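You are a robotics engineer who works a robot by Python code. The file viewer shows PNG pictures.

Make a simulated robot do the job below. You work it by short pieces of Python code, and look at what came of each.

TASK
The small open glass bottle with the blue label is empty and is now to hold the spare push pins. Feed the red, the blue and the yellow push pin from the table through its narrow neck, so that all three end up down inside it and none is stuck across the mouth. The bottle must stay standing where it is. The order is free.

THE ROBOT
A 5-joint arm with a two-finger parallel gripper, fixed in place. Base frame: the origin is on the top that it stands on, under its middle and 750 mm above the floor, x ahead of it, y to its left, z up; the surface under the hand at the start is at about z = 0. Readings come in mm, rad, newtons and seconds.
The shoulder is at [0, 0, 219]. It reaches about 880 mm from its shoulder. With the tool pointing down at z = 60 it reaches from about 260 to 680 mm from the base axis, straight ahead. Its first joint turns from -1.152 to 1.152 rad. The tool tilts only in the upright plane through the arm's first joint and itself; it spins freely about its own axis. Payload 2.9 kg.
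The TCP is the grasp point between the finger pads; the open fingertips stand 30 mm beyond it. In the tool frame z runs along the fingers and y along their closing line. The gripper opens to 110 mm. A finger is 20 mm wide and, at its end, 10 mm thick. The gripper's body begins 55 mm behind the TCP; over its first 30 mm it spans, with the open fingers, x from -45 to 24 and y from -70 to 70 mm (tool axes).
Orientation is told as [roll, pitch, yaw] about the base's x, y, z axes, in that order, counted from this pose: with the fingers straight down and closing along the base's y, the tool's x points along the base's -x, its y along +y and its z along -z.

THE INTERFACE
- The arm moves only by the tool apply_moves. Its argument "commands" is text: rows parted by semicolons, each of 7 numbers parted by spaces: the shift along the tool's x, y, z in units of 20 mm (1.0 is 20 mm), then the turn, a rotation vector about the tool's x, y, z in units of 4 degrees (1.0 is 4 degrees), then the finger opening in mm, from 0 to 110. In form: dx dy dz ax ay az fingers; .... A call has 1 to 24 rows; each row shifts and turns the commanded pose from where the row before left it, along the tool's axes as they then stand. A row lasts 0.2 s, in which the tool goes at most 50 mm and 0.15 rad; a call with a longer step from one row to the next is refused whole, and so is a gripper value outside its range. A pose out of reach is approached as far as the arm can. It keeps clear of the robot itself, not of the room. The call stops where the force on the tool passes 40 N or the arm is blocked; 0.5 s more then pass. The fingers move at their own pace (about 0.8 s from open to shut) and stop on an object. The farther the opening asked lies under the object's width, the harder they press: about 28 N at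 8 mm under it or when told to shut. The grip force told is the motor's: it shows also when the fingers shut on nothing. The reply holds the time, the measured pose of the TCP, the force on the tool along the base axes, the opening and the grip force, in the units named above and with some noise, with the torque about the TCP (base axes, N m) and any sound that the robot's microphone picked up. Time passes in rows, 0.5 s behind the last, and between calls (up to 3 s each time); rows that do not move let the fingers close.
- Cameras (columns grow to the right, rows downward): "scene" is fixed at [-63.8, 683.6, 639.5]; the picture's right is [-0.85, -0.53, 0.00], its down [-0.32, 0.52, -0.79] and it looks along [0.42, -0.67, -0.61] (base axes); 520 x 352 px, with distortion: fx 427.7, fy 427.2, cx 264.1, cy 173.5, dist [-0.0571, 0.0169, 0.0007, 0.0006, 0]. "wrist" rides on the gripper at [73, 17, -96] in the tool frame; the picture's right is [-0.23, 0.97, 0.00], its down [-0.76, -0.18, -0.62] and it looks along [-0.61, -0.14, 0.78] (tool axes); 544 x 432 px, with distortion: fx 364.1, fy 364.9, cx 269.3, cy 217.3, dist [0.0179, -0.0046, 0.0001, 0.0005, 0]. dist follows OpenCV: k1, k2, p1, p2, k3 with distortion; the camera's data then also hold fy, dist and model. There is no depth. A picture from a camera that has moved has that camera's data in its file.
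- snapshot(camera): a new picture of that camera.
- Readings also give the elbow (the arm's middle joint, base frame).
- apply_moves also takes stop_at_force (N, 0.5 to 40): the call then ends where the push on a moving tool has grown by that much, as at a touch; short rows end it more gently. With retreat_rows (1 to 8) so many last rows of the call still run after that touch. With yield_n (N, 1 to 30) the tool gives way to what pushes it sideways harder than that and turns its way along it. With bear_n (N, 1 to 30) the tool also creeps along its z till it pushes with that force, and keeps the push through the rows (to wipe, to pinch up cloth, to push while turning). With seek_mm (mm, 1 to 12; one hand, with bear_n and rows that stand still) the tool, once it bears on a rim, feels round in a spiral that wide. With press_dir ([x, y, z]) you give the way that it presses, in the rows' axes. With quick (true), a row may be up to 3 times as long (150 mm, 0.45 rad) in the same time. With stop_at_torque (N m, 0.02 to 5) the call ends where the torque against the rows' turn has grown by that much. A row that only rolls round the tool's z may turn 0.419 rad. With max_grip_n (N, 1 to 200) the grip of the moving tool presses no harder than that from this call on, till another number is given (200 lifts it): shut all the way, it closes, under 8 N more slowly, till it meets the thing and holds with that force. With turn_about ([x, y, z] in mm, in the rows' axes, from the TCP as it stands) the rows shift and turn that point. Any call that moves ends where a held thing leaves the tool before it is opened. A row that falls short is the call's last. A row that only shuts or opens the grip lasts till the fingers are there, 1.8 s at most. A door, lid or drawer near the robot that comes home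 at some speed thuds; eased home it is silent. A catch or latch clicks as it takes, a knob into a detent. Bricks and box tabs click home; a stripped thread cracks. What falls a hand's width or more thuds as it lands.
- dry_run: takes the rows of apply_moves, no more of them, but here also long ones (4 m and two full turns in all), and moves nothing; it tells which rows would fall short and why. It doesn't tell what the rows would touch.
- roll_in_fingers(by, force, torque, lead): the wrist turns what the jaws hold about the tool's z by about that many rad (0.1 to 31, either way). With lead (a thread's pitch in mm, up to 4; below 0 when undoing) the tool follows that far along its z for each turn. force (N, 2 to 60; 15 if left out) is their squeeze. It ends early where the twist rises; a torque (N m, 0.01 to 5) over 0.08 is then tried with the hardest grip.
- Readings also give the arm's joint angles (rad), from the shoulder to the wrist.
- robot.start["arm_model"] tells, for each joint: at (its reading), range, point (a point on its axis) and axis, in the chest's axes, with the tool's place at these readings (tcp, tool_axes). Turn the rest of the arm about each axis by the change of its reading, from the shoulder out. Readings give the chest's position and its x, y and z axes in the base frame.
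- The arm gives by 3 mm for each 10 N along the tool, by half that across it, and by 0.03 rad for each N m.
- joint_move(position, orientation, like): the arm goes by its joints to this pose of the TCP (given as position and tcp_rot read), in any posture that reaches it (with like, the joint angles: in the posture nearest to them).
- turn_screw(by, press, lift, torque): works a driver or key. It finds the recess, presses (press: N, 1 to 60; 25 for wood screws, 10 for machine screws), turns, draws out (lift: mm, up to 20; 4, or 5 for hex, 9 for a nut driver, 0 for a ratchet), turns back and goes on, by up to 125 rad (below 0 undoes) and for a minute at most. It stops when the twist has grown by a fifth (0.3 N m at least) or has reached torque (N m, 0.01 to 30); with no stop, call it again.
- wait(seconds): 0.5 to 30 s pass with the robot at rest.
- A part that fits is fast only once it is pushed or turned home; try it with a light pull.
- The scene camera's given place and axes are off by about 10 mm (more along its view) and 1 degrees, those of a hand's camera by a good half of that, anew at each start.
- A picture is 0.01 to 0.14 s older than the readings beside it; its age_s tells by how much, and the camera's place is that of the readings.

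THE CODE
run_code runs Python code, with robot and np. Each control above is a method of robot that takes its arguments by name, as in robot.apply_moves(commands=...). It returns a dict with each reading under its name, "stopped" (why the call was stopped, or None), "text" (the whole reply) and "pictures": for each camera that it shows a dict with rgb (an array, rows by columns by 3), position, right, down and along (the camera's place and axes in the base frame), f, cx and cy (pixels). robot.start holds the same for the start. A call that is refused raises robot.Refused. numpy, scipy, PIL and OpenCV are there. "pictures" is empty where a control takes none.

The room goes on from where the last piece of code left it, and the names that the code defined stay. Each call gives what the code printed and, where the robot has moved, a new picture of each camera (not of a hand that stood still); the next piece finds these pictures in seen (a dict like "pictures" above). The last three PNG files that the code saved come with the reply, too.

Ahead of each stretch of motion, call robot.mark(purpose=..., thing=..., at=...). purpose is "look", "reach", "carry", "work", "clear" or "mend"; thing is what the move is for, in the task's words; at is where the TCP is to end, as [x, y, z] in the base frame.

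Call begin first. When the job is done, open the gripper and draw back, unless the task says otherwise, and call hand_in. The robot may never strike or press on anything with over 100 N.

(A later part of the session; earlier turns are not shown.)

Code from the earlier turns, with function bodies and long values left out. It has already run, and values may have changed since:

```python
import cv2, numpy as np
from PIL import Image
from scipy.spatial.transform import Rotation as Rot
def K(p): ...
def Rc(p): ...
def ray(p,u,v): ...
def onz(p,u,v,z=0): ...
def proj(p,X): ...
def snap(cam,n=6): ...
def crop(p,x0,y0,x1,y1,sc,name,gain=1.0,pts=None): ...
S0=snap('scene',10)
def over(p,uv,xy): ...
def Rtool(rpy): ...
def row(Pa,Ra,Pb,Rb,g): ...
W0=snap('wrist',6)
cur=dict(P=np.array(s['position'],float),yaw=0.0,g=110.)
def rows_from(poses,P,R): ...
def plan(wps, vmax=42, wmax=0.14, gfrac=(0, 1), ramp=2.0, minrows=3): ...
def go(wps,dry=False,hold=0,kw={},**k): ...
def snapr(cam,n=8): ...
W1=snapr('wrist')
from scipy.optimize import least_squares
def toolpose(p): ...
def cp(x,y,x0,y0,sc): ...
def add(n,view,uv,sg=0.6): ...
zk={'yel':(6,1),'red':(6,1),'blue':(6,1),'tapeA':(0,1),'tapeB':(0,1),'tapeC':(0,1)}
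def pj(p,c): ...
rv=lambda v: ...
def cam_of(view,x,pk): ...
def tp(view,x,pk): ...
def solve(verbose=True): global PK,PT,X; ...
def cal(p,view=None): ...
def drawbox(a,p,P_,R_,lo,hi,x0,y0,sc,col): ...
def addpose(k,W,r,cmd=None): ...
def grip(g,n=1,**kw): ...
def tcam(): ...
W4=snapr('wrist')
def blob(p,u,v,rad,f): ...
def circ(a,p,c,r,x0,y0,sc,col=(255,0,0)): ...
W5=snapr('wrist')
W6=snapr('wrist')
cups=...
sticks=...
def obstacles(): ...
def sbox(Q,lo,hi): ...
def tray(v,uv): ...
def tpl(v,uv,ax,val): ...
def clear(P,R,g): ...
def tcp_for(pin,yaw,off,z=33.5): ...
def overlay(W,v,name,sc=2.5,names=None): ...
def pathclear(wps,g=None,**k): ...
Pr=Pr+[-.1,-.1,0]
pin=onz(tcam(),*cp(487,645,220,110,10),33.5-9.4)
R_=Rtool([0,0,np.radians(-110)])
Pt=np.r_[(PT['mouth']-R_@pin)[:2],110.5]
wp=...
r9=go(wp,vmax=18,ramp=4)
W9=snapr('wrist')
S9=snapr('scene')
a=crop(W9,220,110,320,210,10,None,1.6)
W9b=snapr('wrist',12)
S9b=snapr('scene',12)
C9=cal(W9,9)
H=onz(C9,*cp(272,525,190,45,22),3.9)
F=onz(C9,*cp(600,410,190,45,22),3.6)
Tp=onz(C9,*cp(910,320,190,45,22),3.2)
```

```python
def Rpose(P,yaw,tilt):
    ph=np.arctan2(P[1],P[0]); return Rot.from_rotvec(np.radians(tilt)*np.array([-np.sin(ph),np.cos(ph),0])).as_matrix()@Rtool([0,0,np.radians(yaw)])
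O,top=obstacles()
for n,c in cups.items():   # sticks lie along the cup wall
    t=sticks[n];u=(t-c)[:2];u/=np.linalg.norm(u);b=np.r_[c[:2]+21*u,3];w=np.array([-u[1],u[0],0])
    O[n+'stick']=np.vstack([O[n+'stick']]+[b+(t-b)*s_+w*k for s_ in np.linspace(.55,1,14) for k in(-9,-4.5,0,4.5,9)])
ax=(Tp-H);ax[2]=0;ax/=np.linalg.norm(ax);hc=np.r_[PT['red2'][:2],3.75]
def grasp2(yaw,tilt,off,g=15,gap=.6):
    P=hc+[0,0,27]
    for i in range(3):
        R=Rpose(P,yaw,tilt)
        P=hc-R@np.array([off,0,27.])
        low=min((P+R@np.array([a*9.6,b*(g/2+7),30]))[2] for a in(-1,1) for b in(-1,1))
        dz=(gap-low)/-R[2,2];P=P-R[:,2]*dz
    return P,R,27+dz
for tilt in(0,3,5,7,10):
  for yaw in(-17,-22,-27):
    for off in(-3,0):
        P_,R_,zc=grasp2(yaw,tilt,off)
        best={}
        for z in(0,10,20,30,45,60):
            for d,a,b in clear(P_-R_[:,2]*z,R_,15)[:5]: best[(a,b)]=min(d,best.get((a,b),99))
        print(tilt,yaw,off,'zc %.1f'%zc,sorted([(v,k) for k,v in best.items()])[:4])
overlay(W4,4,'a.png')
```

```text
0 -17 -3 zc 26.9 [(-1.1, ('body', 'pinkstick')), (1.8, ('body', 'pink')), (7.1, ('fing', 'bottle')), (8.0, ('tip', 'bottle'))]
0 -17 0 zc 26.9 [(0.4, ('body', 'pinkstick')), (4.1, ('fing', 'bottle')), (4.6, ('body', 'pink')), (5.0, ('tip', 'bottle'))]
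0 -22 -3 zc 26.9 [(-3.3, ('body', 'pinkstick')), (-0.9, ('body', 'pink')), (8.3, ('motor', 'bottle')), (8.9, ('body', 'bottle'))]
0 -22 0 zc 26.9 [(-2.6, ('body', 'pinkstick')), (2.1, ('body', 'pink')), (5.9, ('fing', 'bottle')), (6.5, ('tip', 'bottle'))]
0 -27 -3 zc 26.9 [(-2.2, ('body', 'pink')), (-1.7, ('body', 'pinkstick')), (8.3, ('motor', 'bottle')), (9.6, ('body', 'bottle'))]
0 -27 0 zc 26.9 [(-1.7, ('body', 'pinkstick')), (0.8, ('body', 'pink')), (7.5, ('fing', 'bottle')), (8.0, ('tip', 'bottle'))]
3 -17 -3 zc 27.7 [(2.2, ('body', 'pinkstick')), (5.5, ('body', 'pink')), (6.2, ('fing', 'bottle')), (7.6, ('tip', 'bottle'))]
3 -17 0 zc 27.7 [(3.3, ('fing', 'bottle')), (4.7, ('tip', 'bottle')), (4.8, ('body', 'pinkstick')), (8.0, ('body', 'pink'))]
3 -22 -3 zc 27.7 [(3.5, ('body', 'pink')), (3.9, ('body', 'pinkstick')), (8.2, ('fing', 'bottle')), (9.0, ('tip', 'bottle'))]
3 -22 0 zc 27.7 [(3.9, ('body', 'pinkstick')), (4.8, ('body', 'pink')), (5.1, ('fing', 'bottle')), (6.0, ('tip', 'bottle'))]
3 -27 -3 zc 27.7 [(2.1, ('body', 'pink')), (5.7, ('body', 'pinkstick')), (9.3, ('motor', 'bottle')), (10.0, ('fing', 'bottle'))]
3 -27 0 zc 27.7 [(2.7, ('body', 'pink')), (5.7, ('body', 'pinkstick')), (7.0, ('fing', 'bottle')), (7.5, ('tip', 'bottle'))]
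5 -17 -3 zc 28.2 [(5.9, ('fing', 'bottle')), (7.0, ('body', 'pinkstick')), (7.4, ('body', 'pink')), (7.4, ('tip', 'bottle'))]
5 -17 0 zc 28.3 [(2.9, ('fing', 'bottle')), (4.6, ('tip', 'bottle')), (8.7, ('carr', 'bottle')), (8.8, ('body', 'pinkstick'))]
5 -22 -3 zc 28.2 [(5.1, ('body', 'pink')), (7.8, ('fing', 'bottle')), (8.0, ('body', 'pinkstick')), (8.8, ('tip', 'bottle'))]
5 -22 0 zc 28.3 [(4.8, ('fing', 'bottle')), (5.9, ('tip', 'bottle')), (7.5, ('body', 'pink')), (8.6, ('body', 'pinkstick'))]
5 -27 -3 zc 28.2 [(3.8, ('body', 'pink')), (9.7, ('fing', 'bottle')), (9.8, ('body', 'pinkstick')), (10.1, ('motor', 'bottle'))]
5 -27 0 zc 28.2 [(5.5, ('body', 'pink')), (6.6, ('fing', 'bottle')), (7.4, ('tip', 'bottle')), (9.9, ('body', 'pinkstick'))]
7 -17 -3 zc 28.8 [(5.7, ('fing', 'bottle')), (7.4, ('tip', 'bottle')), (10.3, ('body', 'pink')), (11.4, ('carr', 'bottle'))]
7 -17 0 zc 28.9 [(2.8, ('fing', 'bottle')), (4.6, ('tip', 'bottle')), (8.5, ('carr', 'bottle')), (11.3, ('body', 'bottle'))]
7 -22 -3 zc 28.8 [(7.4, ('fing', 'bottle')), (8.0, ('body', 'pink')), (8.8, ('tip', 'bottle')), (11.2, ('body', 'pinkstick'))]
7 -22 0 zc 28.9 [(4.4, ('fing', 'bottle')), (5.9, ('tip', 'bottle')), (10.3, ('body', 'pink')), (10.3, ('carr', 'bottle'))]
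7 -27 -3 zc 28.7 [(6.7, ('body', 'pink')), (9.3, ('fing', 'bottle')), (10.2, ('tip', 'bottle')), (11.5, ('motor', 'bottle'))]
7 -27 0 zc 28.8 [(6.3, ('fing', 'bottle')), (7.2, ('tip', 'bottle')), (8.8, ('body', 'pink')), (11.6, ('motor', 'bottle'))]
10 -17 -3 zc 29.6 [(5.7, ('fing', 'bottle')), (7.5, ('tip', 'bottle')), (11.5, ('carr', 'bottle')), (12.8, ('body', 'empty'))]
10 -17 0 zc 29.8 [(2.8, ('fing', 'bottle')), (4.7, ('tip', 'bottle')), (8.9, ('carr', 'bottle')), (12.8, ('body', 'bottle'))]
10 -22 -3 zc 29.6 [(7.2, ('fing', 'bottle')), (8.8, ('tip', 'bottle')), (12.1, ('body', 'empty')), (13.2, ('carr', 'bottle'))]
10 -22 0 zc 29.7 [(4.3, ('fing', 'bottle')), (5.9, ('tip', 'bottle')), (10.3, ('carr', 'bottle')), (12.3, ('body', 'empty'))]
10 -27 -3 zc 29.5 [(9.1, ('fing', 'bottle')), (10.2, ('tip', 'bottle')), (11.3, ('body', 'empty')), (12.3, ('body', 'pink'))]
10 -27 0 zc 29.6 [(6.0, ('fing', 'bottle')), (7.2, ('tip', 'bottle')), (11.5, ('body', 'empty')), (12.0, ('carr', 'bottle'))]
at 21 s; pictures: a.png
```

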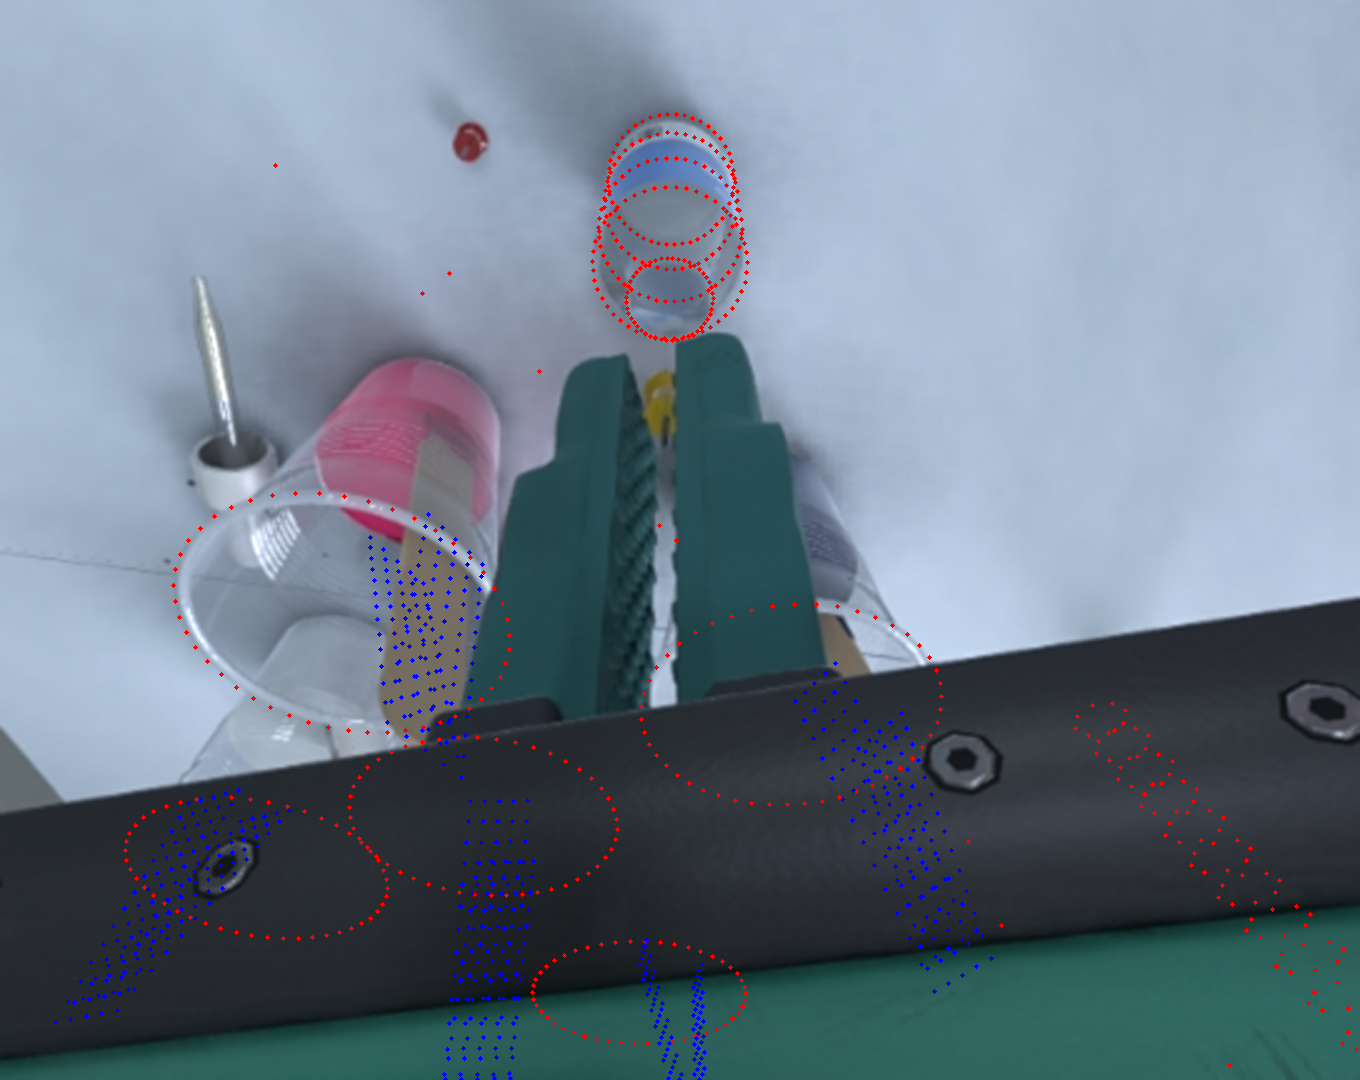

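```python
a=crop(W1,205,195,250,275,11,None,1.5);b=crop(W4,142,195,197,305,8,None,1.5);c=crop(W5,125,200,180,310,8,None,1.5);d=crop(S0,233,217,265,272,16,None,1.5)
Image.fromarray(np.hstack([a,b,c,d])).save('f.png');print(a.shape,b.shape,c.shape,d.shape)
```

```text
(880, 495, 3) (880, 440, 3) (880, 440, 3) (880, 512, 3)
at 21 s; pictures: f.png
```

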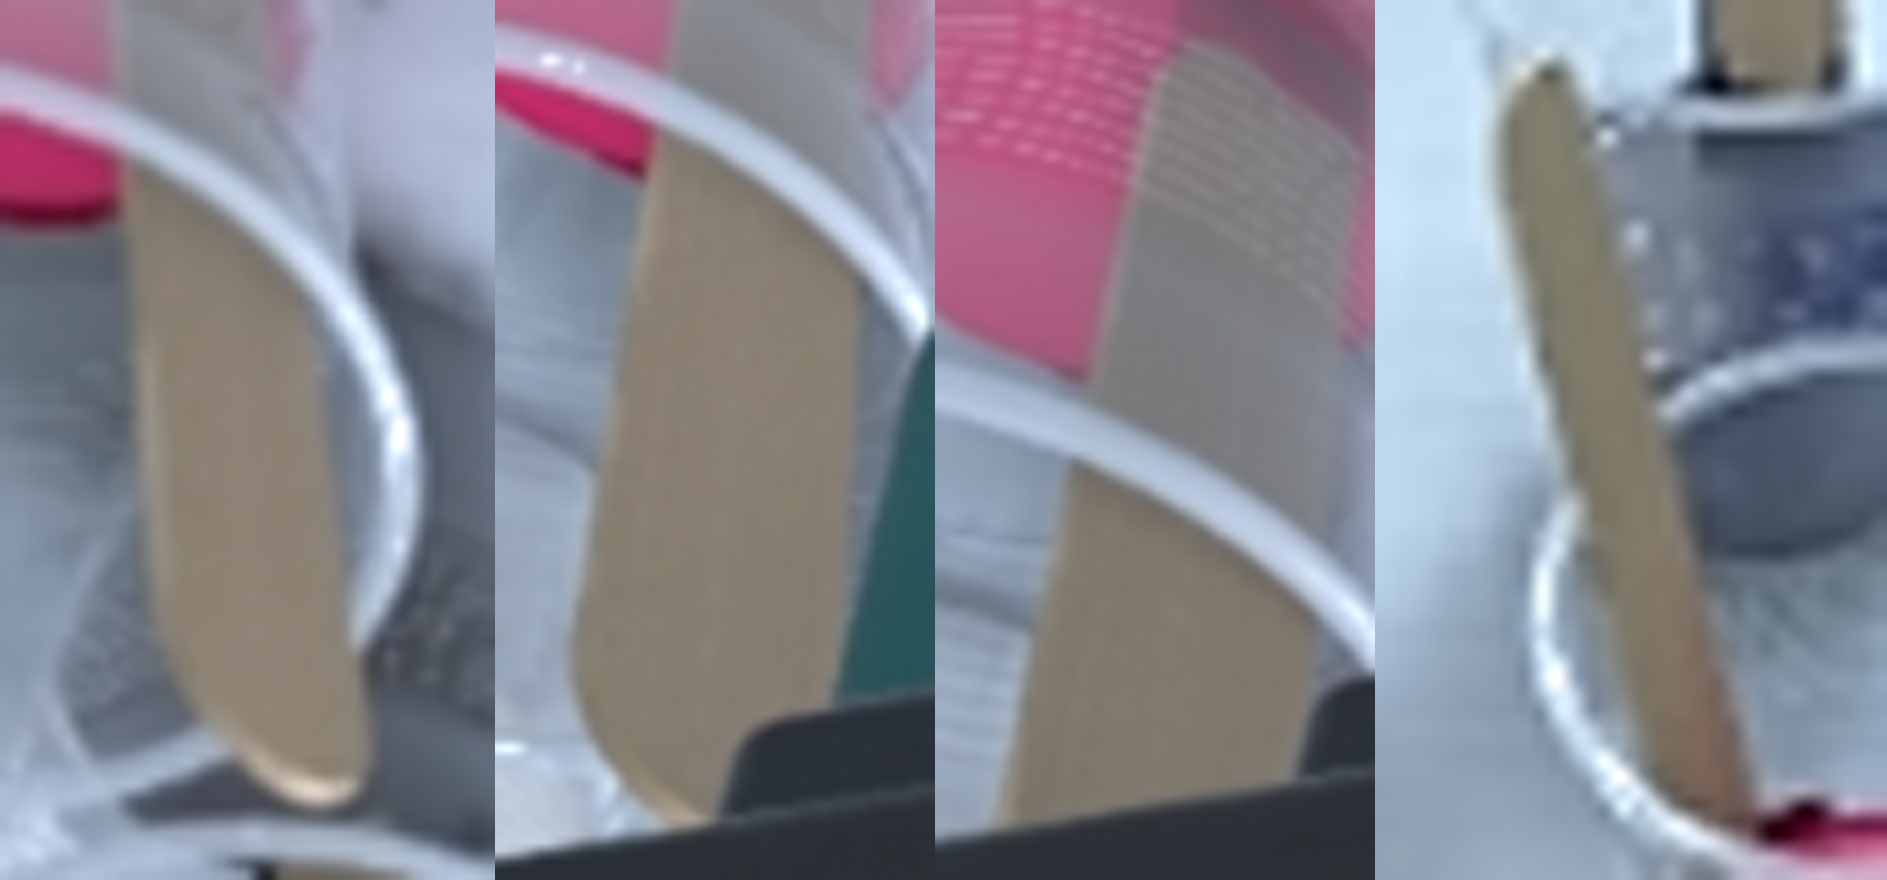

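```python
E=[(1,[cp(x,y,205,195,11) for x,y in((122,200),(137,400),(153,600),(195,720),(255,785),(320,810),(368,770),(360,660),(325,420),(305,320))]),
   (4,[cp(x-495,y,142,195,8) for x,y in((648,160),(605,420),(572,650),(590,745),(660,818),(860,330),(850,500),(835,680))]),
   (5,[cp(x-935,y,125,200,8) for x,y in((1130,170),(1063,490),(1000,810),(1345,260),(1300,740))]),
   ('s',[cp(x-1375,y,233,217,16) for x,y in((1548,57),(1500,150),(1585,105),(1555,410),(1655,400),(1635,730),(1745,750))])]
def stickpts(q,n=120):
    c=q[:3];d=np.array([q[3],q[4],1.]);d/=np.linalg.norm(d);w=np.array([np.cos(q[5]),np.sin(q[5]),0]);w-=d*(w@d);w/=np.linalg.norm(w);r=q[6]
    return np.vstack([[c-d*s_+w*r for s_ in np.linspace(120,0,n)],[c+r*(w*np.cos(t)+d*np.sin(t)) for t in np.linspace(0,np.pi,n//3)],[c-d*s_-w*r for s_ in np.linspace(0,120,n)]])
def f(q):
    S_=stickpts(q);r=[]
    for v,pts in E:
        U=proj(cal(S0 if v=='s' else W0,v),S_).astype(np.float32)
        r+=[cv2.pointPolygonTest(U,(float(p[0]),float(p[1])),True)+(.5 if v=='s' else .9) for p in pts]
    return np.array(r)
o=least_squares(f,[224,290,140,.15,0.01,1.6,9],diff_step=1e-3,x_scale=[1,1,1,.01,.01,.05,.3]);print(o.x,np.abs(o.fun).max())
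O['pinkstick']=stickpts(o.x,45)
def grasp3(yaw,off,lat):
    R=Rtool([0,0,np.radians(yaw)]);P=hc-R@np.array([off,-lat,0]);P[2]=30.6;return P,R,15+2*lat
for yaw in(-17,-21):
  for off in(-2,-3):
    for lat in(0,6,9,12,15):
        P_,R_,g=grasp3(yaw,off,lat);best={}
        for z in(0,10,20,30,45,60):
            for d,a,b in clear(P_-R_[:,2]*z,R_,g)[:5]: best[(a,b)]=min(d,best.get((a,b),99))
        print(yaw,off,lat,P_,sorted([(v,k) for k,v in best.items()])[:4])
```

```text
[224.01 291.79 140.59   0.2   -0.     1.77   8.3 ] 0.5849316772749859
-17 -2 0 [263.42 340.65  30.6 ] [(-0.3, ('body', 'pinkstick')), (2.6, ('body', 'pink')), (6.1, ('fing', 'bottle')), (7.0, ('tip', 'bottle'))]
-17 -2 6 [265.17 346.39  30.6 ] [(2.7, ('body', 'pinkstick')), (5.5, ('body', 'pink')), (6.1, ('fing', 'bottle')), (7.0, ('tip', 'bottle'))]
-17 -2 9 [266.05 349.25  30.6 ] [(4.9, ('body', 'pinkstick')), (6.1, ('fing', 'bottle')), (7.0, ('tip', 'bottle')), (7.4, ('body', 'pink'))]
-17 -2 12 [266.93 352.12  30.6 ] [(6.1, ('fing', 'bottle')), (7.0, ('tip', 'bottle')), (7.5, ('body', 'pinkstick')), (8.3, ('body', 'bottle'))]
-17 -2 15 [267.8  354.99  30.6 ] [(6.1, ('fing', 'bottle')), (7.0, ('tip', 'bottle')), (8.3, ('body', 'bottle')), (9.8, ('carr', 'bottle'))]
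-17 -3 0 [262.46 340.94  30.6 ] [(-1.3, ('body', 'pinkstick')), (1.8, ('body', 'pink')), (7.1, ('fing', 'bottle')), (8.0, ('tip', 'bottle'))]
-17 -3 6 [264.22 346.68  30.6 ] [(1.9, ('body', 'pinkstick')), (4.6, ('body', 'pink')), (7.1, ('fing', 'bottle')), (8.0, ('tip', 'bottle'))]
-17 -3 9 [265.09 349.55  30.6 ] [(4.4, ('body', 'pinkstick')), (6.8, ('body', 'pink')), (7.1, ('fing', 'bottle')), (8.0, ('tip', 'bottle'))]
-17 -3 12 [265.97 352.42  30.6 ] [(7.1, ('fing', 'bottle')), (7.2, ('body', 'pinkstick')), (8.0, ('tip', 'bottle')), (8.1, ('body', 'pink'))]
-17 -3 15 [266.85 355.28  30.6 ] [(7.1, ('fing', 'bottle')), (8.0, ('tip', 'bottle')), (8.4, ('body', 'bottle')), (10.1, ('body', 'pink'))]
-21 -2 0 [263.46 340.78  30.6 ] [(-2.0, ('body', 'pinkstick')), (1.1, ('body', 'pink')), (7.6, ('fing', 'bottle')), (8.2, ('tip', 'bottle'))]
-21 -2 6 [265.61 346.38  30.6 ] [(2.8, ('body', 'pinkstick')), (4.4, ('body', 'pink')), (7.6, ('fing', 'bottle')), (8.2, ('tip', 'bottle'))]
-21 -2 9 [266.69 349.18  30.6 ] [(5.7, ('body', 'pink')), (5.8, ('body', 'pinkstick')), (7.6, ('fing', 'bottle')), (8.2, ('tip', 'bottle'))]
-21 -2 12 [267.76 351.98  30.6 ] [(7.6, ('fing', 'bottle')), (8.0, ('body', 'pink')), (8.2, ('tip', 'bottle')), (8.5, ('body', 'bottle'))]
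-21 -2 15 [268.84 354.78  30.6 ] [(7.6, ('fing', 'bottle')), (8.2, ('tip', 'bottle')), (8.5, ('body', 'bottle')), (10.2, ('body', 'pink'))]
-21 -3 0 [262.53 341.14  30.6 ] [(-2.4, ('body', 'pinkstick')), (0.1, ('body', 'pink')), (8.3, ('motor', 'bottle')), (8.6, ('fing', 'bottle'))]
-21 -3 6 [264.68 346.74  30.6 ] [(2.8, ('body', 'pinkstick')), (3.4, ('body', 'pink')), (8.6, ('fing', 'bottle')), (8.8, ('body', 'bottle'))]
-21 -3 9 [265.76 349.54  30.6 ] [(5.0, ('body', 'pink')), (5.8, ('body', 'pinkstick')), (8.6, ('fing', 'bottle')), (8.8, ('body', 'bottle'))]
-21 -3 12 [266.83 352.34  30.6 ] [(7.5, ('body', 'pink')), (8.6, ('fing', 'bottle')), (8.8, ('body', 'bottle')), (8.8, ('body', 'pinkstick'))]
-21 -3 15 [267.91 355.14  30.6 ] [(8.6, ('fing', 'bottle')), (8.8, ('body', 'bottle')), (9.2, ('tip', 'bottle')), (9.4, ('body', 'pink'))]
at 21 s; pictures: none, as the robot has not moved
```

```python
cur.update(P=tp(9,X,PK)[0].copy(),yaw=-109.8,g=0)
Pg,R_,g=grasp3(-20,-2,11);print(Pg,g)
wp=[(272,343,128,-55,g),(Pg[0],Pg[1],112,-23,g),(Pg[0],Pg[1],90,-20,g),(Pg[0],Pg[1],50,-20,g)]
pathclear(wp,g=g,vmax=16)
```

```text
[267.21 351.08  30.6 ] 37
17 rows [(7.3, ('fing', 'bottle'), [267, 351, 63, -20]), (7.4, ('body', 'pinkstick'), [267, 351, 86, -20]), (7.9, ('tip', 'bottle'), [267, 351, 86, -20]), (14.9, ('body', 'pink'), [267, 351, 50, -20]), (17.3, ('carr', 'bottle'), [267, 351, 50, -20]), (27.7, ('body', 'bottle'), [267, 351, 50, -20]), (28.8, ('fing', 'empty'), [267, 351, 67, -20])]
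at 21 s; pictures: none, as the robot has not moved
```

```python
wp=[(272,343,124,-50,g),(Pg[0],Pg[1],100,-20,g)]
pathclear(wp,g=g,vmax=16)
robot.mark(purpose='mend',thing='red push pin',at=[float(Pg[0]),float(Pg[1]),100.])
r10=go(wp,vmax=16)
W10=snapr('wrist');S10=snapr('scene');addpose(10,W10,r10);print(toolpose(W10)[0])
crop(W10,180,60,340,200,8,'a.png',1.6,pts=proj(cal(W10),[H,F,Tp,PT['mouth']]));crop(S10,140,180,290,320,7,'b.png',1.6);
```

```text
14 rows [(12.4, ('body', 'pinkstick'), [267, 351, 100, -20]), (12.7, ('tip', 'bottle'), [267, 351, 100, -20]), (25.6, ('fing', 'bottle'), [267, 351, 100, -20]), (28.8, ('fing', 'pinkstick'), [279, 330, 125, -80]), (30.0, ('carr', 'pinkstick'), [268, 350, 106, -26]), (33.0, ('tip', 'empty'), [267, 351, 100, -20]), (33.5, ('fing', 'pink'), [268, 350, 103, -23])]
14 rows; stopped: None
clock: 23.8
position: [267.4, 352.4, 100.2]
tcp_rot: [0.001, 0.003, -0.348]
force: [-0.2, 1.1, 0.8]
ft_torque: [0.04, 0.01, 0.01]
grip_width: 34.9
grasp_force: 0.0
joint angles: [-0.922, 0.45, 0.0, 1.871, 0.0, 0.82, 1.271]

[266.34 351.82 100.21]
at 24 s; pictures: scene, wrist, a.png, b.png
```

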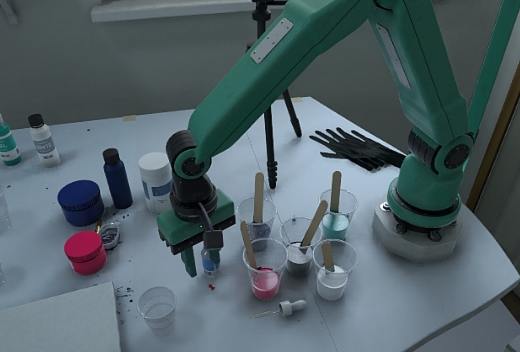

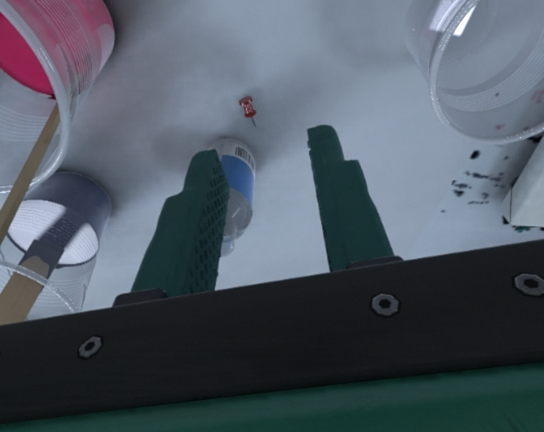

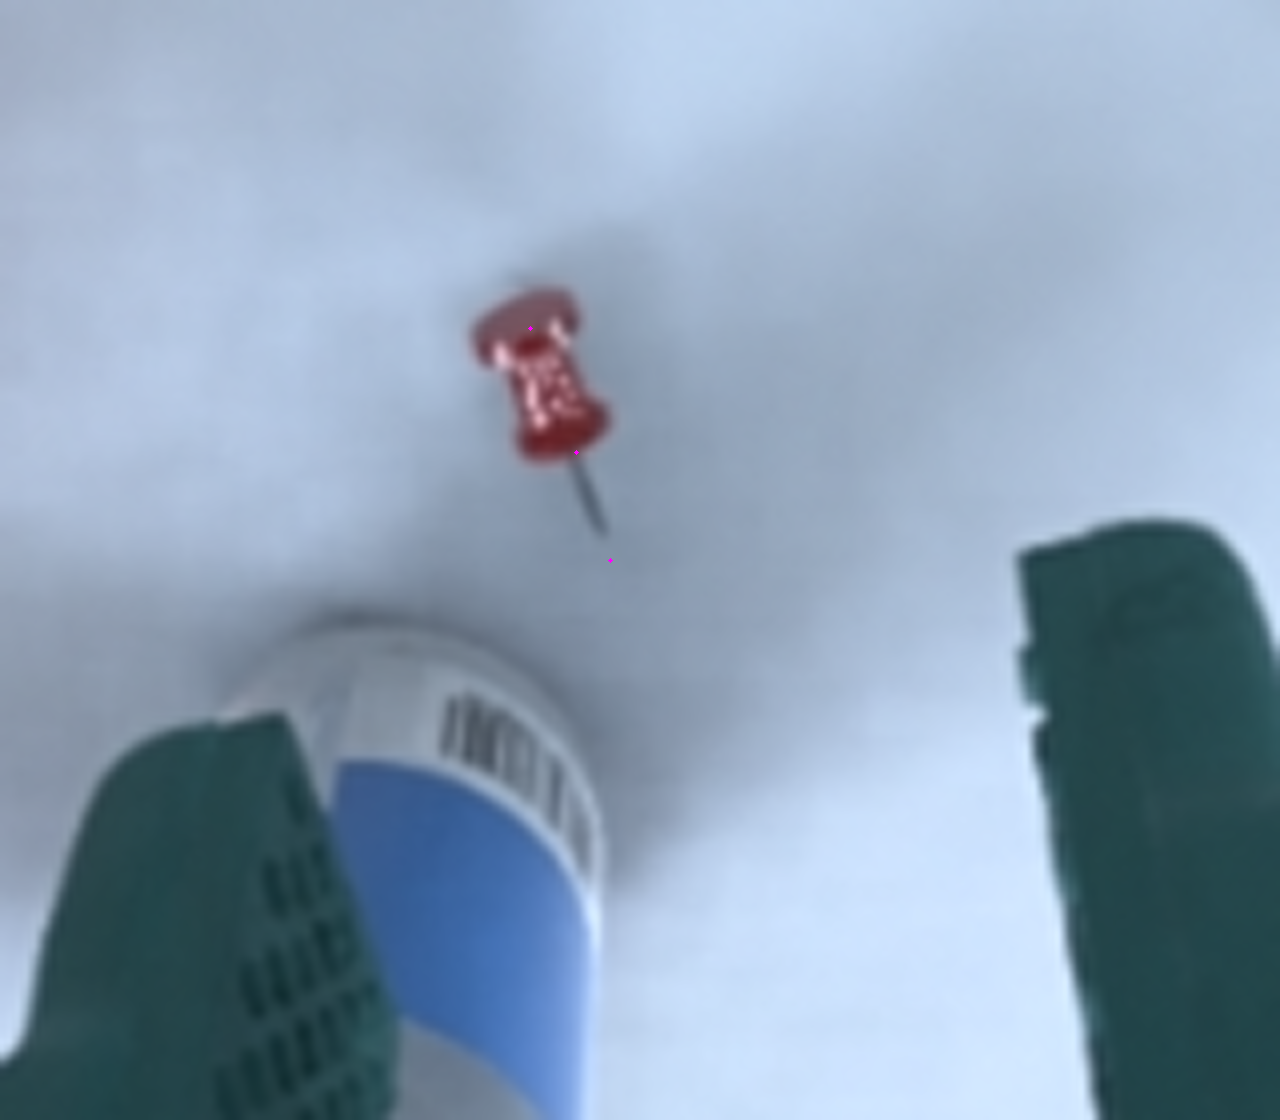

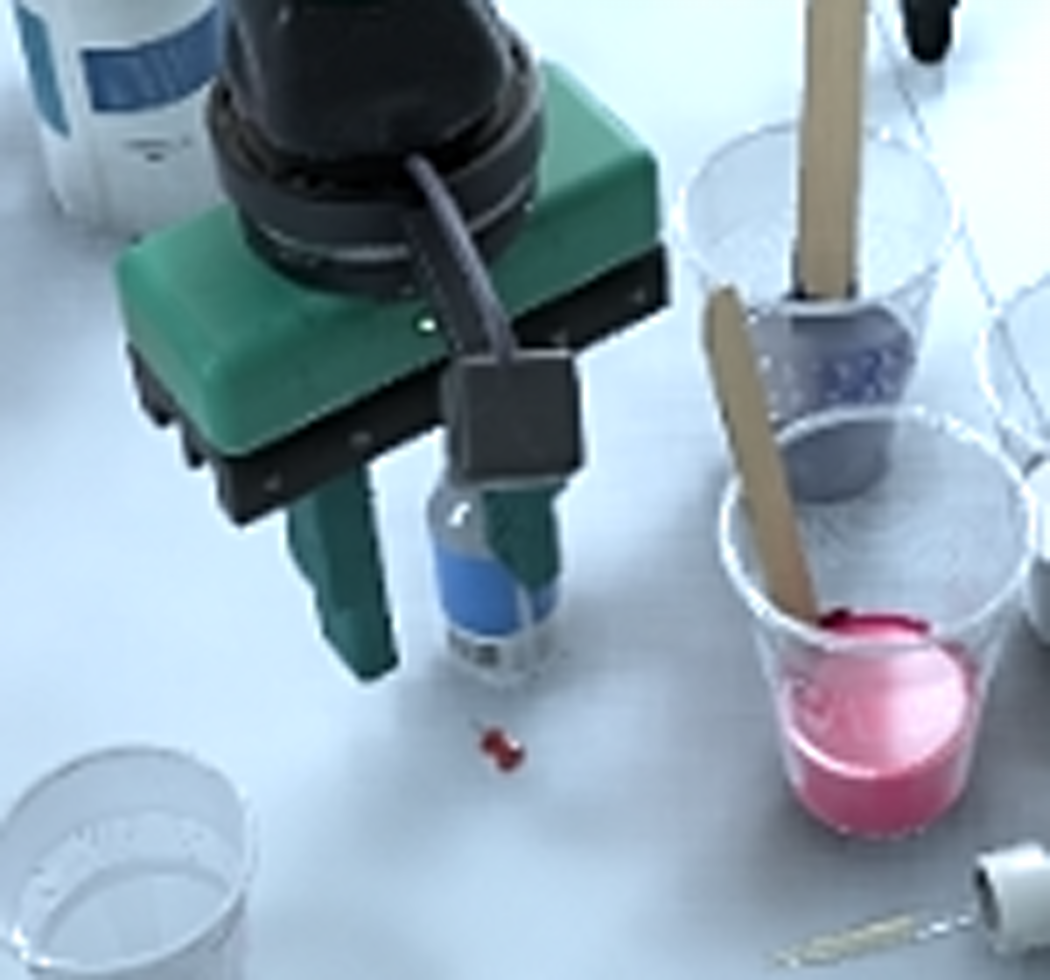

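```python
add('red2',10,cp(544,377,180,60,8),.4)
solve(False);print({k:PT[k] for k in('red2','mouth','blue')},X[:6])
P_,R_=tp(10,X,PK);C=cal(W10,10)
H=onz(C,*cp(523,317,180,60,8),3.9);F=onz(C,*cp(565,437,180,60,8),3.6);Tp=onz(C,*cp(608,538,180,60,8),3.2)
print(P_,[R_.T@(q-P_) for q in(H,PT['red2'],F,Tp,PT['mouth'])],np.degrees(np.arctan2(*(Tp-H)[1::-1])))
overlay(W10,10,'g.png')
```

```text
{'red2': array([265.03, 340.09,   3.7 ]), 'mouth': array([288.46, 309.52,  77.24]), 'blue': array([227.4 , 107.48,   5.2 ])} [-1.79  1.48 -3.95 -0.03 -0.15  0.04]
[267.2  351.66 100.23] [array([  2.57, -11.74,  96.35]), array([ -1.97, -11.5 ,  96.55]), array([ -6.44, -11.21,  96.64]), array([-14.61, -10.23,  97.04]), array([-34.38, -32.32,  23.01])] -14.962435251615046
at 24 s; pictures: g.png
```

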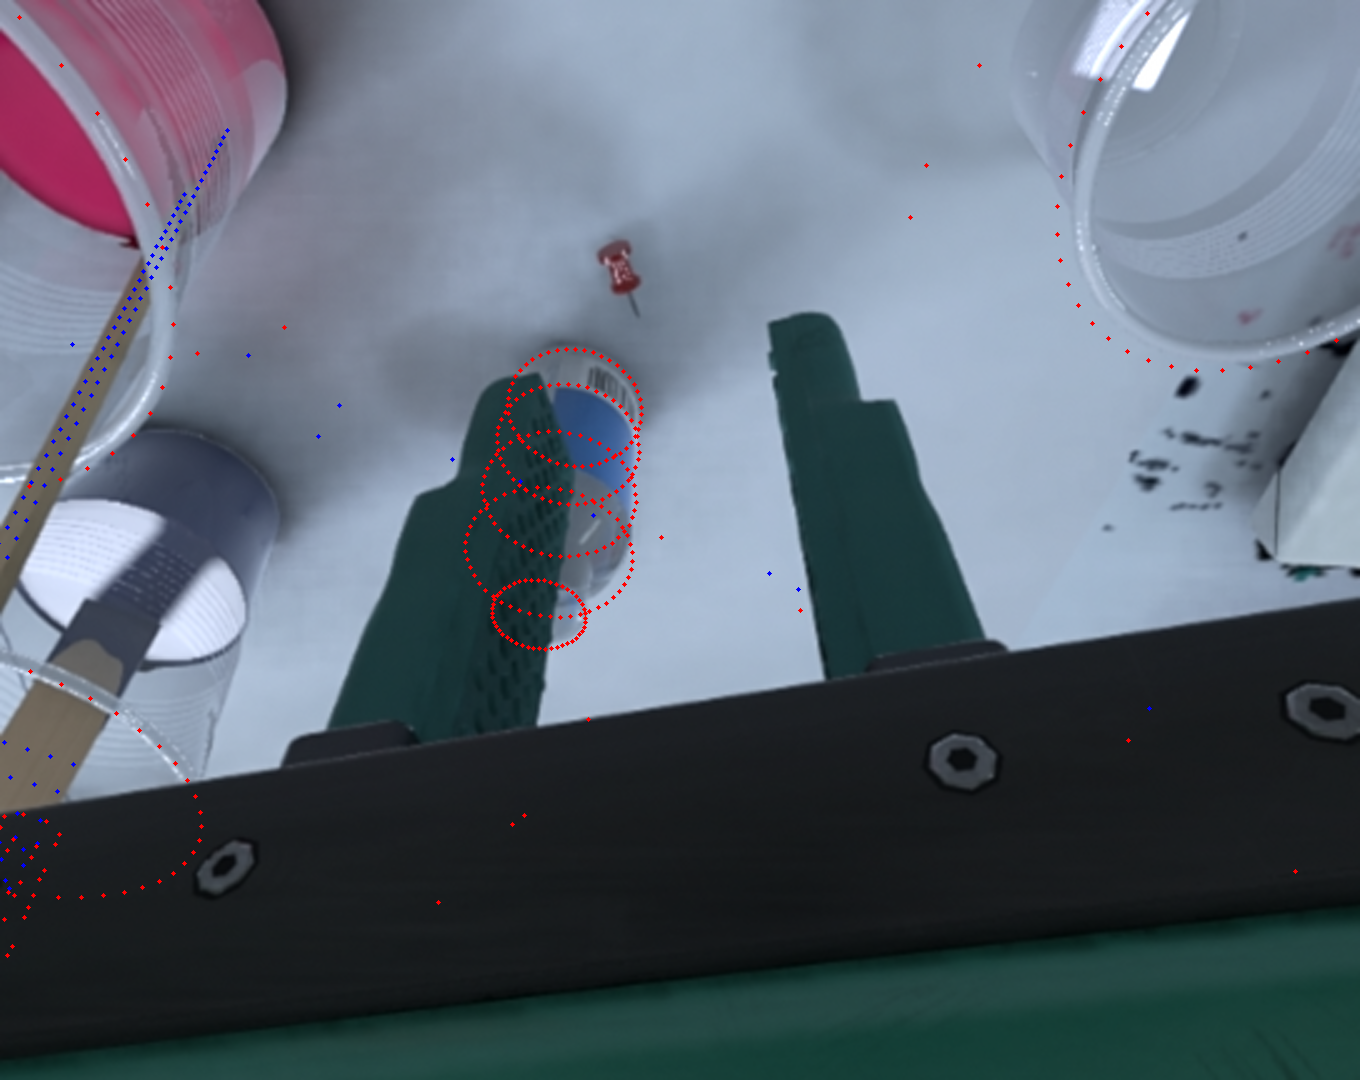

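```python
cur['g']=39
tg=(267.1,350.8,30.4)
pathclear([(*tg,-18.5,39)],vmax=12)
robot.mark(purpose='mend',thing='red push pin',at=list(tg))
r11=go([(*tg,-18.5,39)],vmax=12,ramp=3,kw=dict(stop_at_force=3.5))
W11=snapr('wrist');S11=snapr('scene');addpose(11,W11,r11);print(toolpose(W11)[0])
crop(W11,180,110,340,230,8,'a.png',2);crop(S11,140,200,290,320,8,'b.png',1.6);
```

```text
8 rows [(6.4, ('fing', 'bottle'), [267, 351, 30, -18]), (6.8, ('body', 'pinkstick'), [267, 351, 47, -19]), (7.0, ('tip', 'bottle'), [267, 351, 36, -19]), (7.8, ('body', 'pink'), [267, 351, 37, -19]), (8.1, ('body', 'bottle'), [267, 351, 30, -18]), (9.7, ('carr', 'bottle'), [267, 351, 30, -18]), (28.1, ('fing', 'empty'), [267, 351, 68, -19])]
9 rows; stopped: None
clock: 27.2
position: [266.0, 351.4, 31.2]
tcp_rot: [-0.006, 0.002, -0.324]
force: [-0.5, 0.8, -0.3]
ft_torque: [-0.02, 0.01, 0.03]
grip_width: 39.0
grasp_force: 0.0
joint angles: [-0.922, 0.588, 0.0, 1.902, 0.0, 0.654, 1.244]

[267.25 349.58  31.22]
at 27 s; pictures: scene, wrist, a.png, b.png
```

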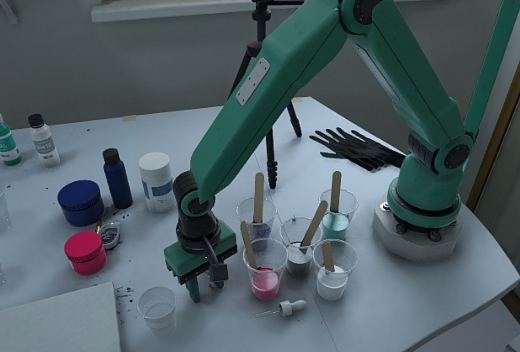

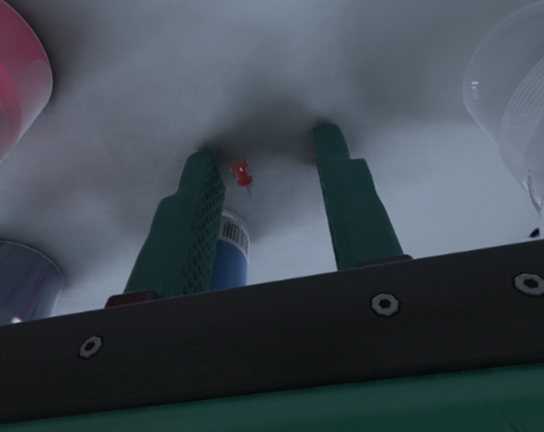

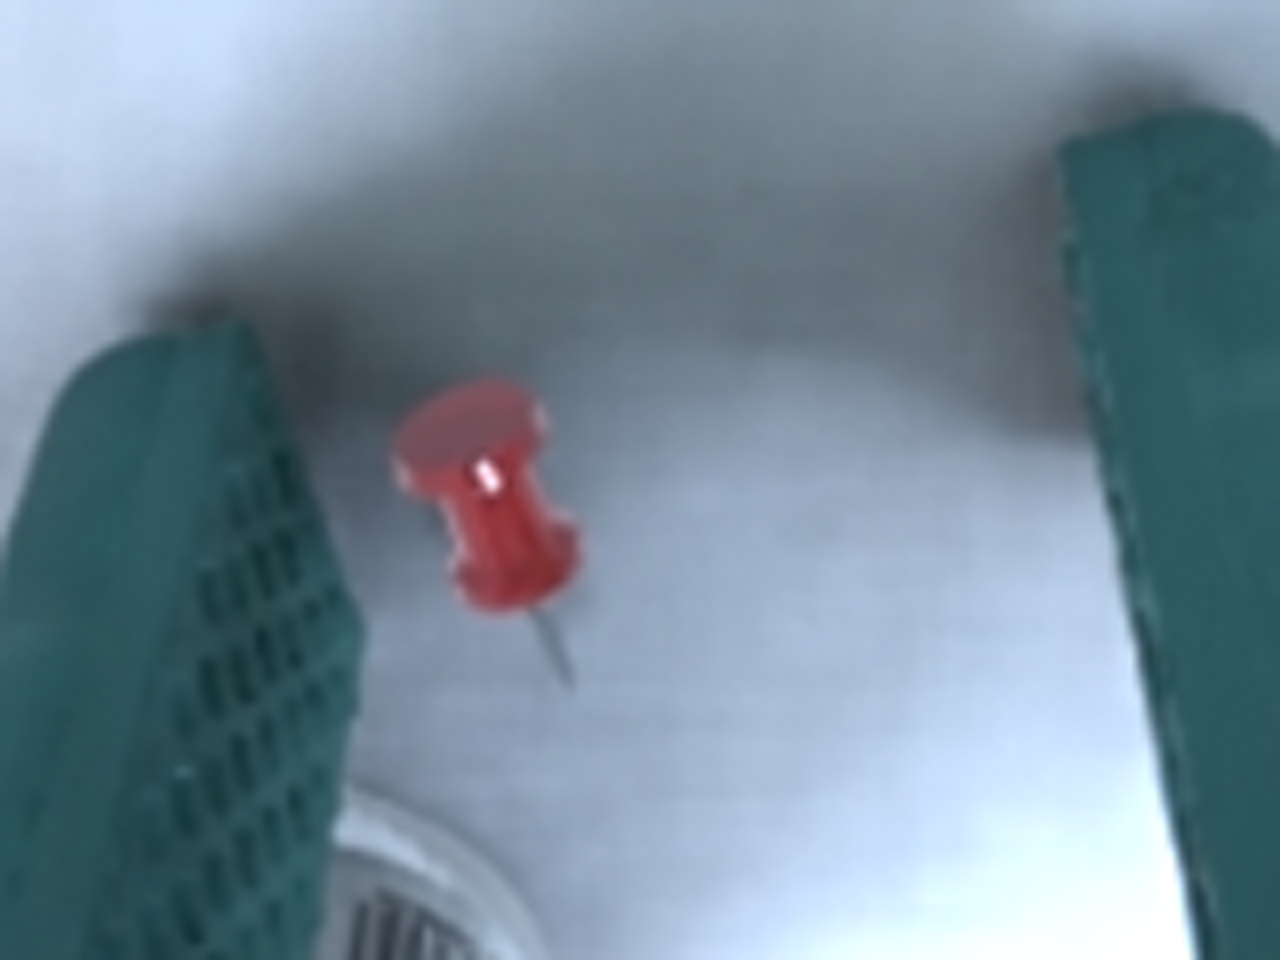

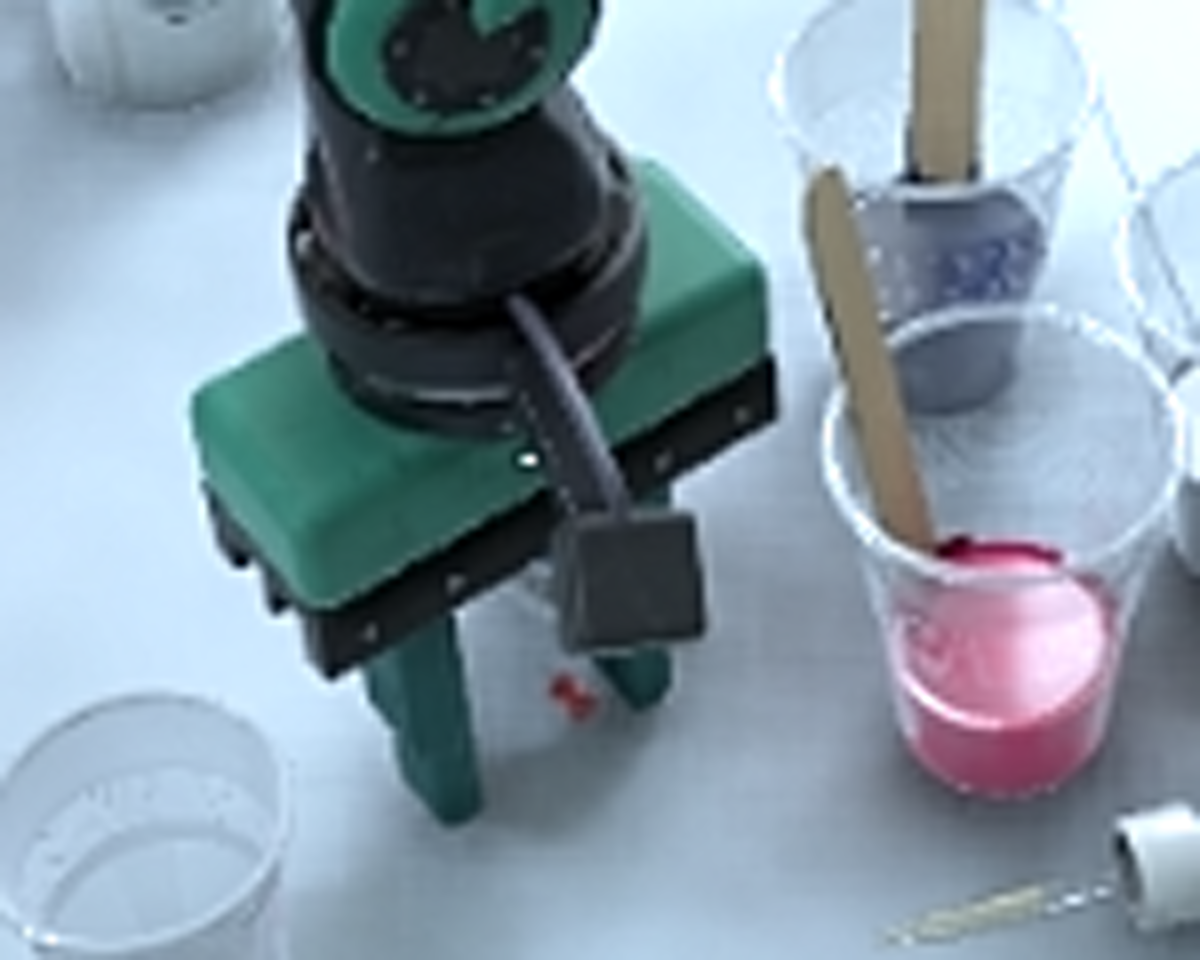

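```python
add('red2',11,cp(494,497,180,110,8),.4);solve(False)
P_,R_=tp(11,X,PK);print(P_,R_.T@(PT['red2']-P_))
dz=float(np.clip(P_[2]-30.4,0,0.9));print(dz)
rs=['0 0 %.4f 0 0 0 32'%(dz/20)]+['0 0 0 0 0 0 %d'%k for k in(28,24,20,16,12,0,0,0,0)]
r12=robot.apply_moves(commands=';'.join(rs),max_grip_n=10);cur['g']=0;cur['P'][2]-=dz
print(r12['text'])
W12=snapr('wrist');crop(W12,220,120,320,220,10,'a.png',2.2);
```

```text
[266.84 350.7   30.93] [ -1.66 -10.57  27.28]
0.5258733367023787
clock: 29.9
position: [266.7, 350.7, 29.7]
tcp_rot: [-0.006, 0.002, -0.324]
force: [-0.4, 0.2, 0.7]
mean force: [-0.12, 0.13, -0.07]
ft_torque: [0.0, 0.03, 0.02]
grip_width: 6.9
grasp_force: 19.1
joint angles: [-0.922, 0.592, 0.0, 1.902, 0.0, 0.651, 1.244]
elbow: [129.1, 169.8, 487.2]
joints allow a turn about the tool's z of: [1.745, -4.189]
chest position: [0.9, -0.7, 220.5]
chest axes: [[1.0, 0.0, 0.0], [0.0, 1.0, 0.0], [0.0, 0.0, 1.0]]
at 30 s; pictures: scene, wrist, a.png
```

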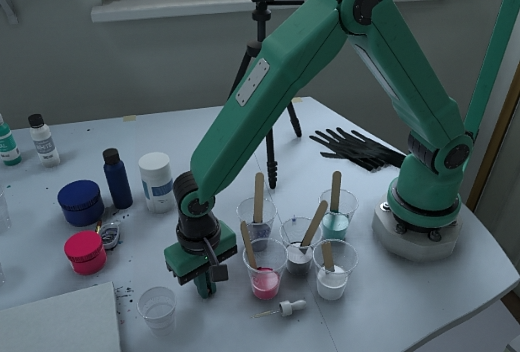

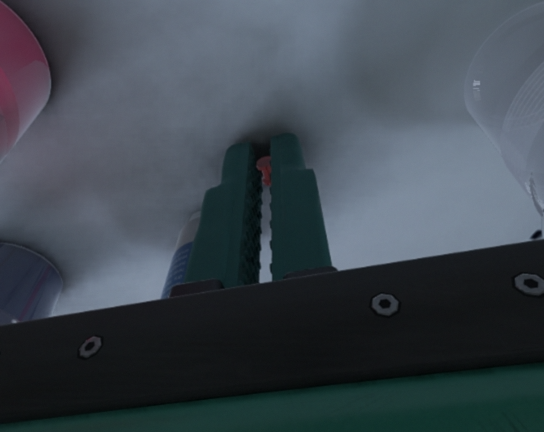

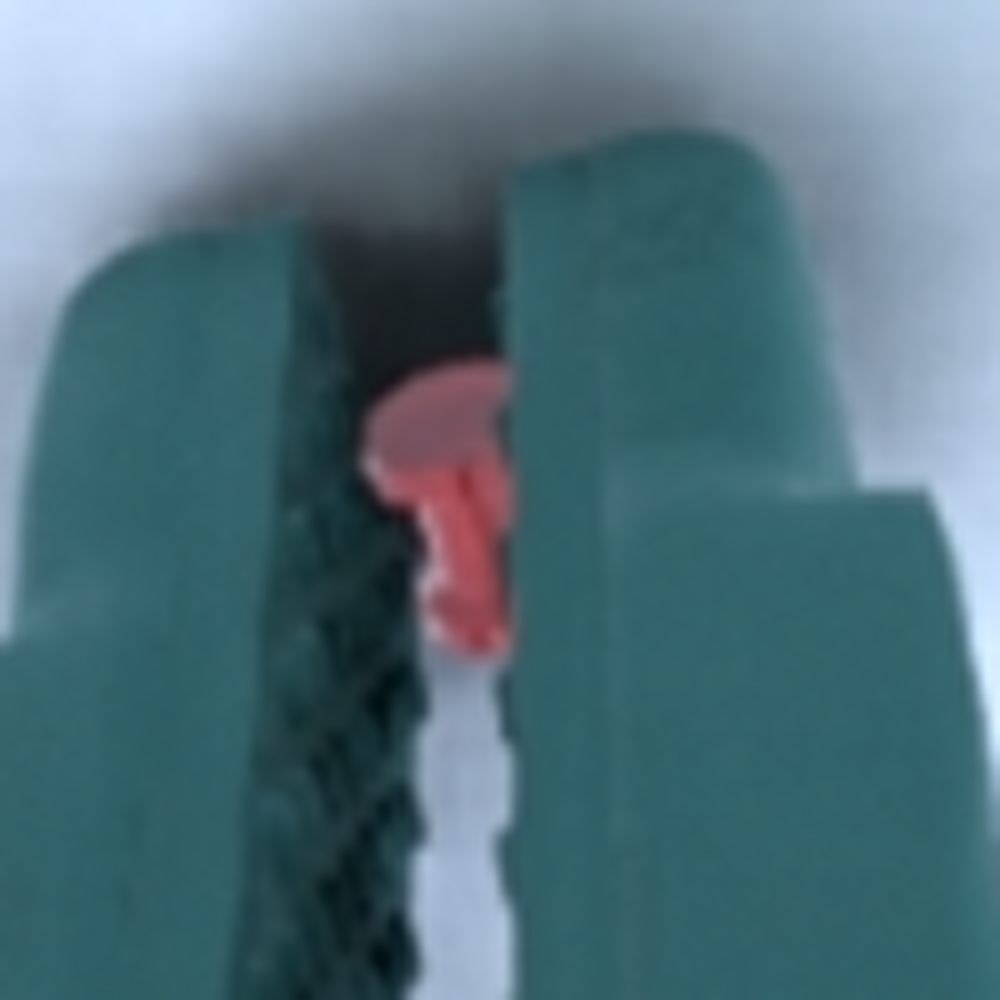

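```python
face=onz(tcam(),*cp(457,417,220,120,10),26.5);print(face)
R_=Rtool([0,0,np.radians(-18.5)]);Pt=np.r_[(PT['mouth']-R_@np.array([face[0]-3.9,0.1,0]))[:2],115];print(Pt)
wp=[(267.3,351.5,85,-18.5,0),(269,347,119,-18.5,0),(Pt[0]-4,Pt[1]+7,130,-18.5,0),(Pt[0],Pt[1],122,-18.5,0),(*Pt,-18.5,0)]
pathclear(wp,g=7,vmax=15,ramp=3)
robot.mark(purpose='carry',thing='red push pin',at=[float(x) for x in Pt])
r13=go(wp,vmax=15,ramp=3)
W13=snapr('wrist');S13=snapr('scene');addpose(13,W13,r13);print(toolpose(W13)[0])
a=crop(W13,220,50,320,200,8,None,1.6);c=cal(W13);M=PT['mouth']
for z,r_ in((M[2],7.8),(55.5,16.5)): circ(a,c,[M[0],M[1],z],r_,220,50,8)
Image.fromarray(a).save('h.png')
crop(S13,180,210,240,285,14,'b.png',1.6);
```

```text
[ 1.23  0.13 26.5 ]
[285.89 310.25 115.  ]
13 rows [(7.0, ('body', 'pinkstick'), [267, 351, 41, -18]), (7.6, ('body', 'bottle'), [267, 351, 30, -18]), (7.7, ('tip', 'bottle'), [286, 310, 115, -18]), (7.9, ('body', 'pink'), [267, 351, 30, -18]), (10.3, ('fing', 'bottle'), [267, 351, 30, -18]), (11.2, ('carr', 'bottle'), [267, 351, 30, -18]), (35.0, ('wrist', 'pinkstick'), [267, 351, 57, -18])]
13 rows; stopped: None
clock: 33.0
position: [286.4, 310.2, 117.0]
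tcp_rot: [-0.006, 0.002, -0.324]
force: [0.2, 0.5, -0.3]
ft_torque: [-0.01, -0.01, 0.05]
grip_width: 6.9
grasp_force: 19.1
joint angles: [-0.826, 0.377, 0.0, 1.934, 0.0, 0.834, 1.148]

[286.13 309.97 115.15]
at 33 s; pictures: scene, wrist, h.png, b.png
```

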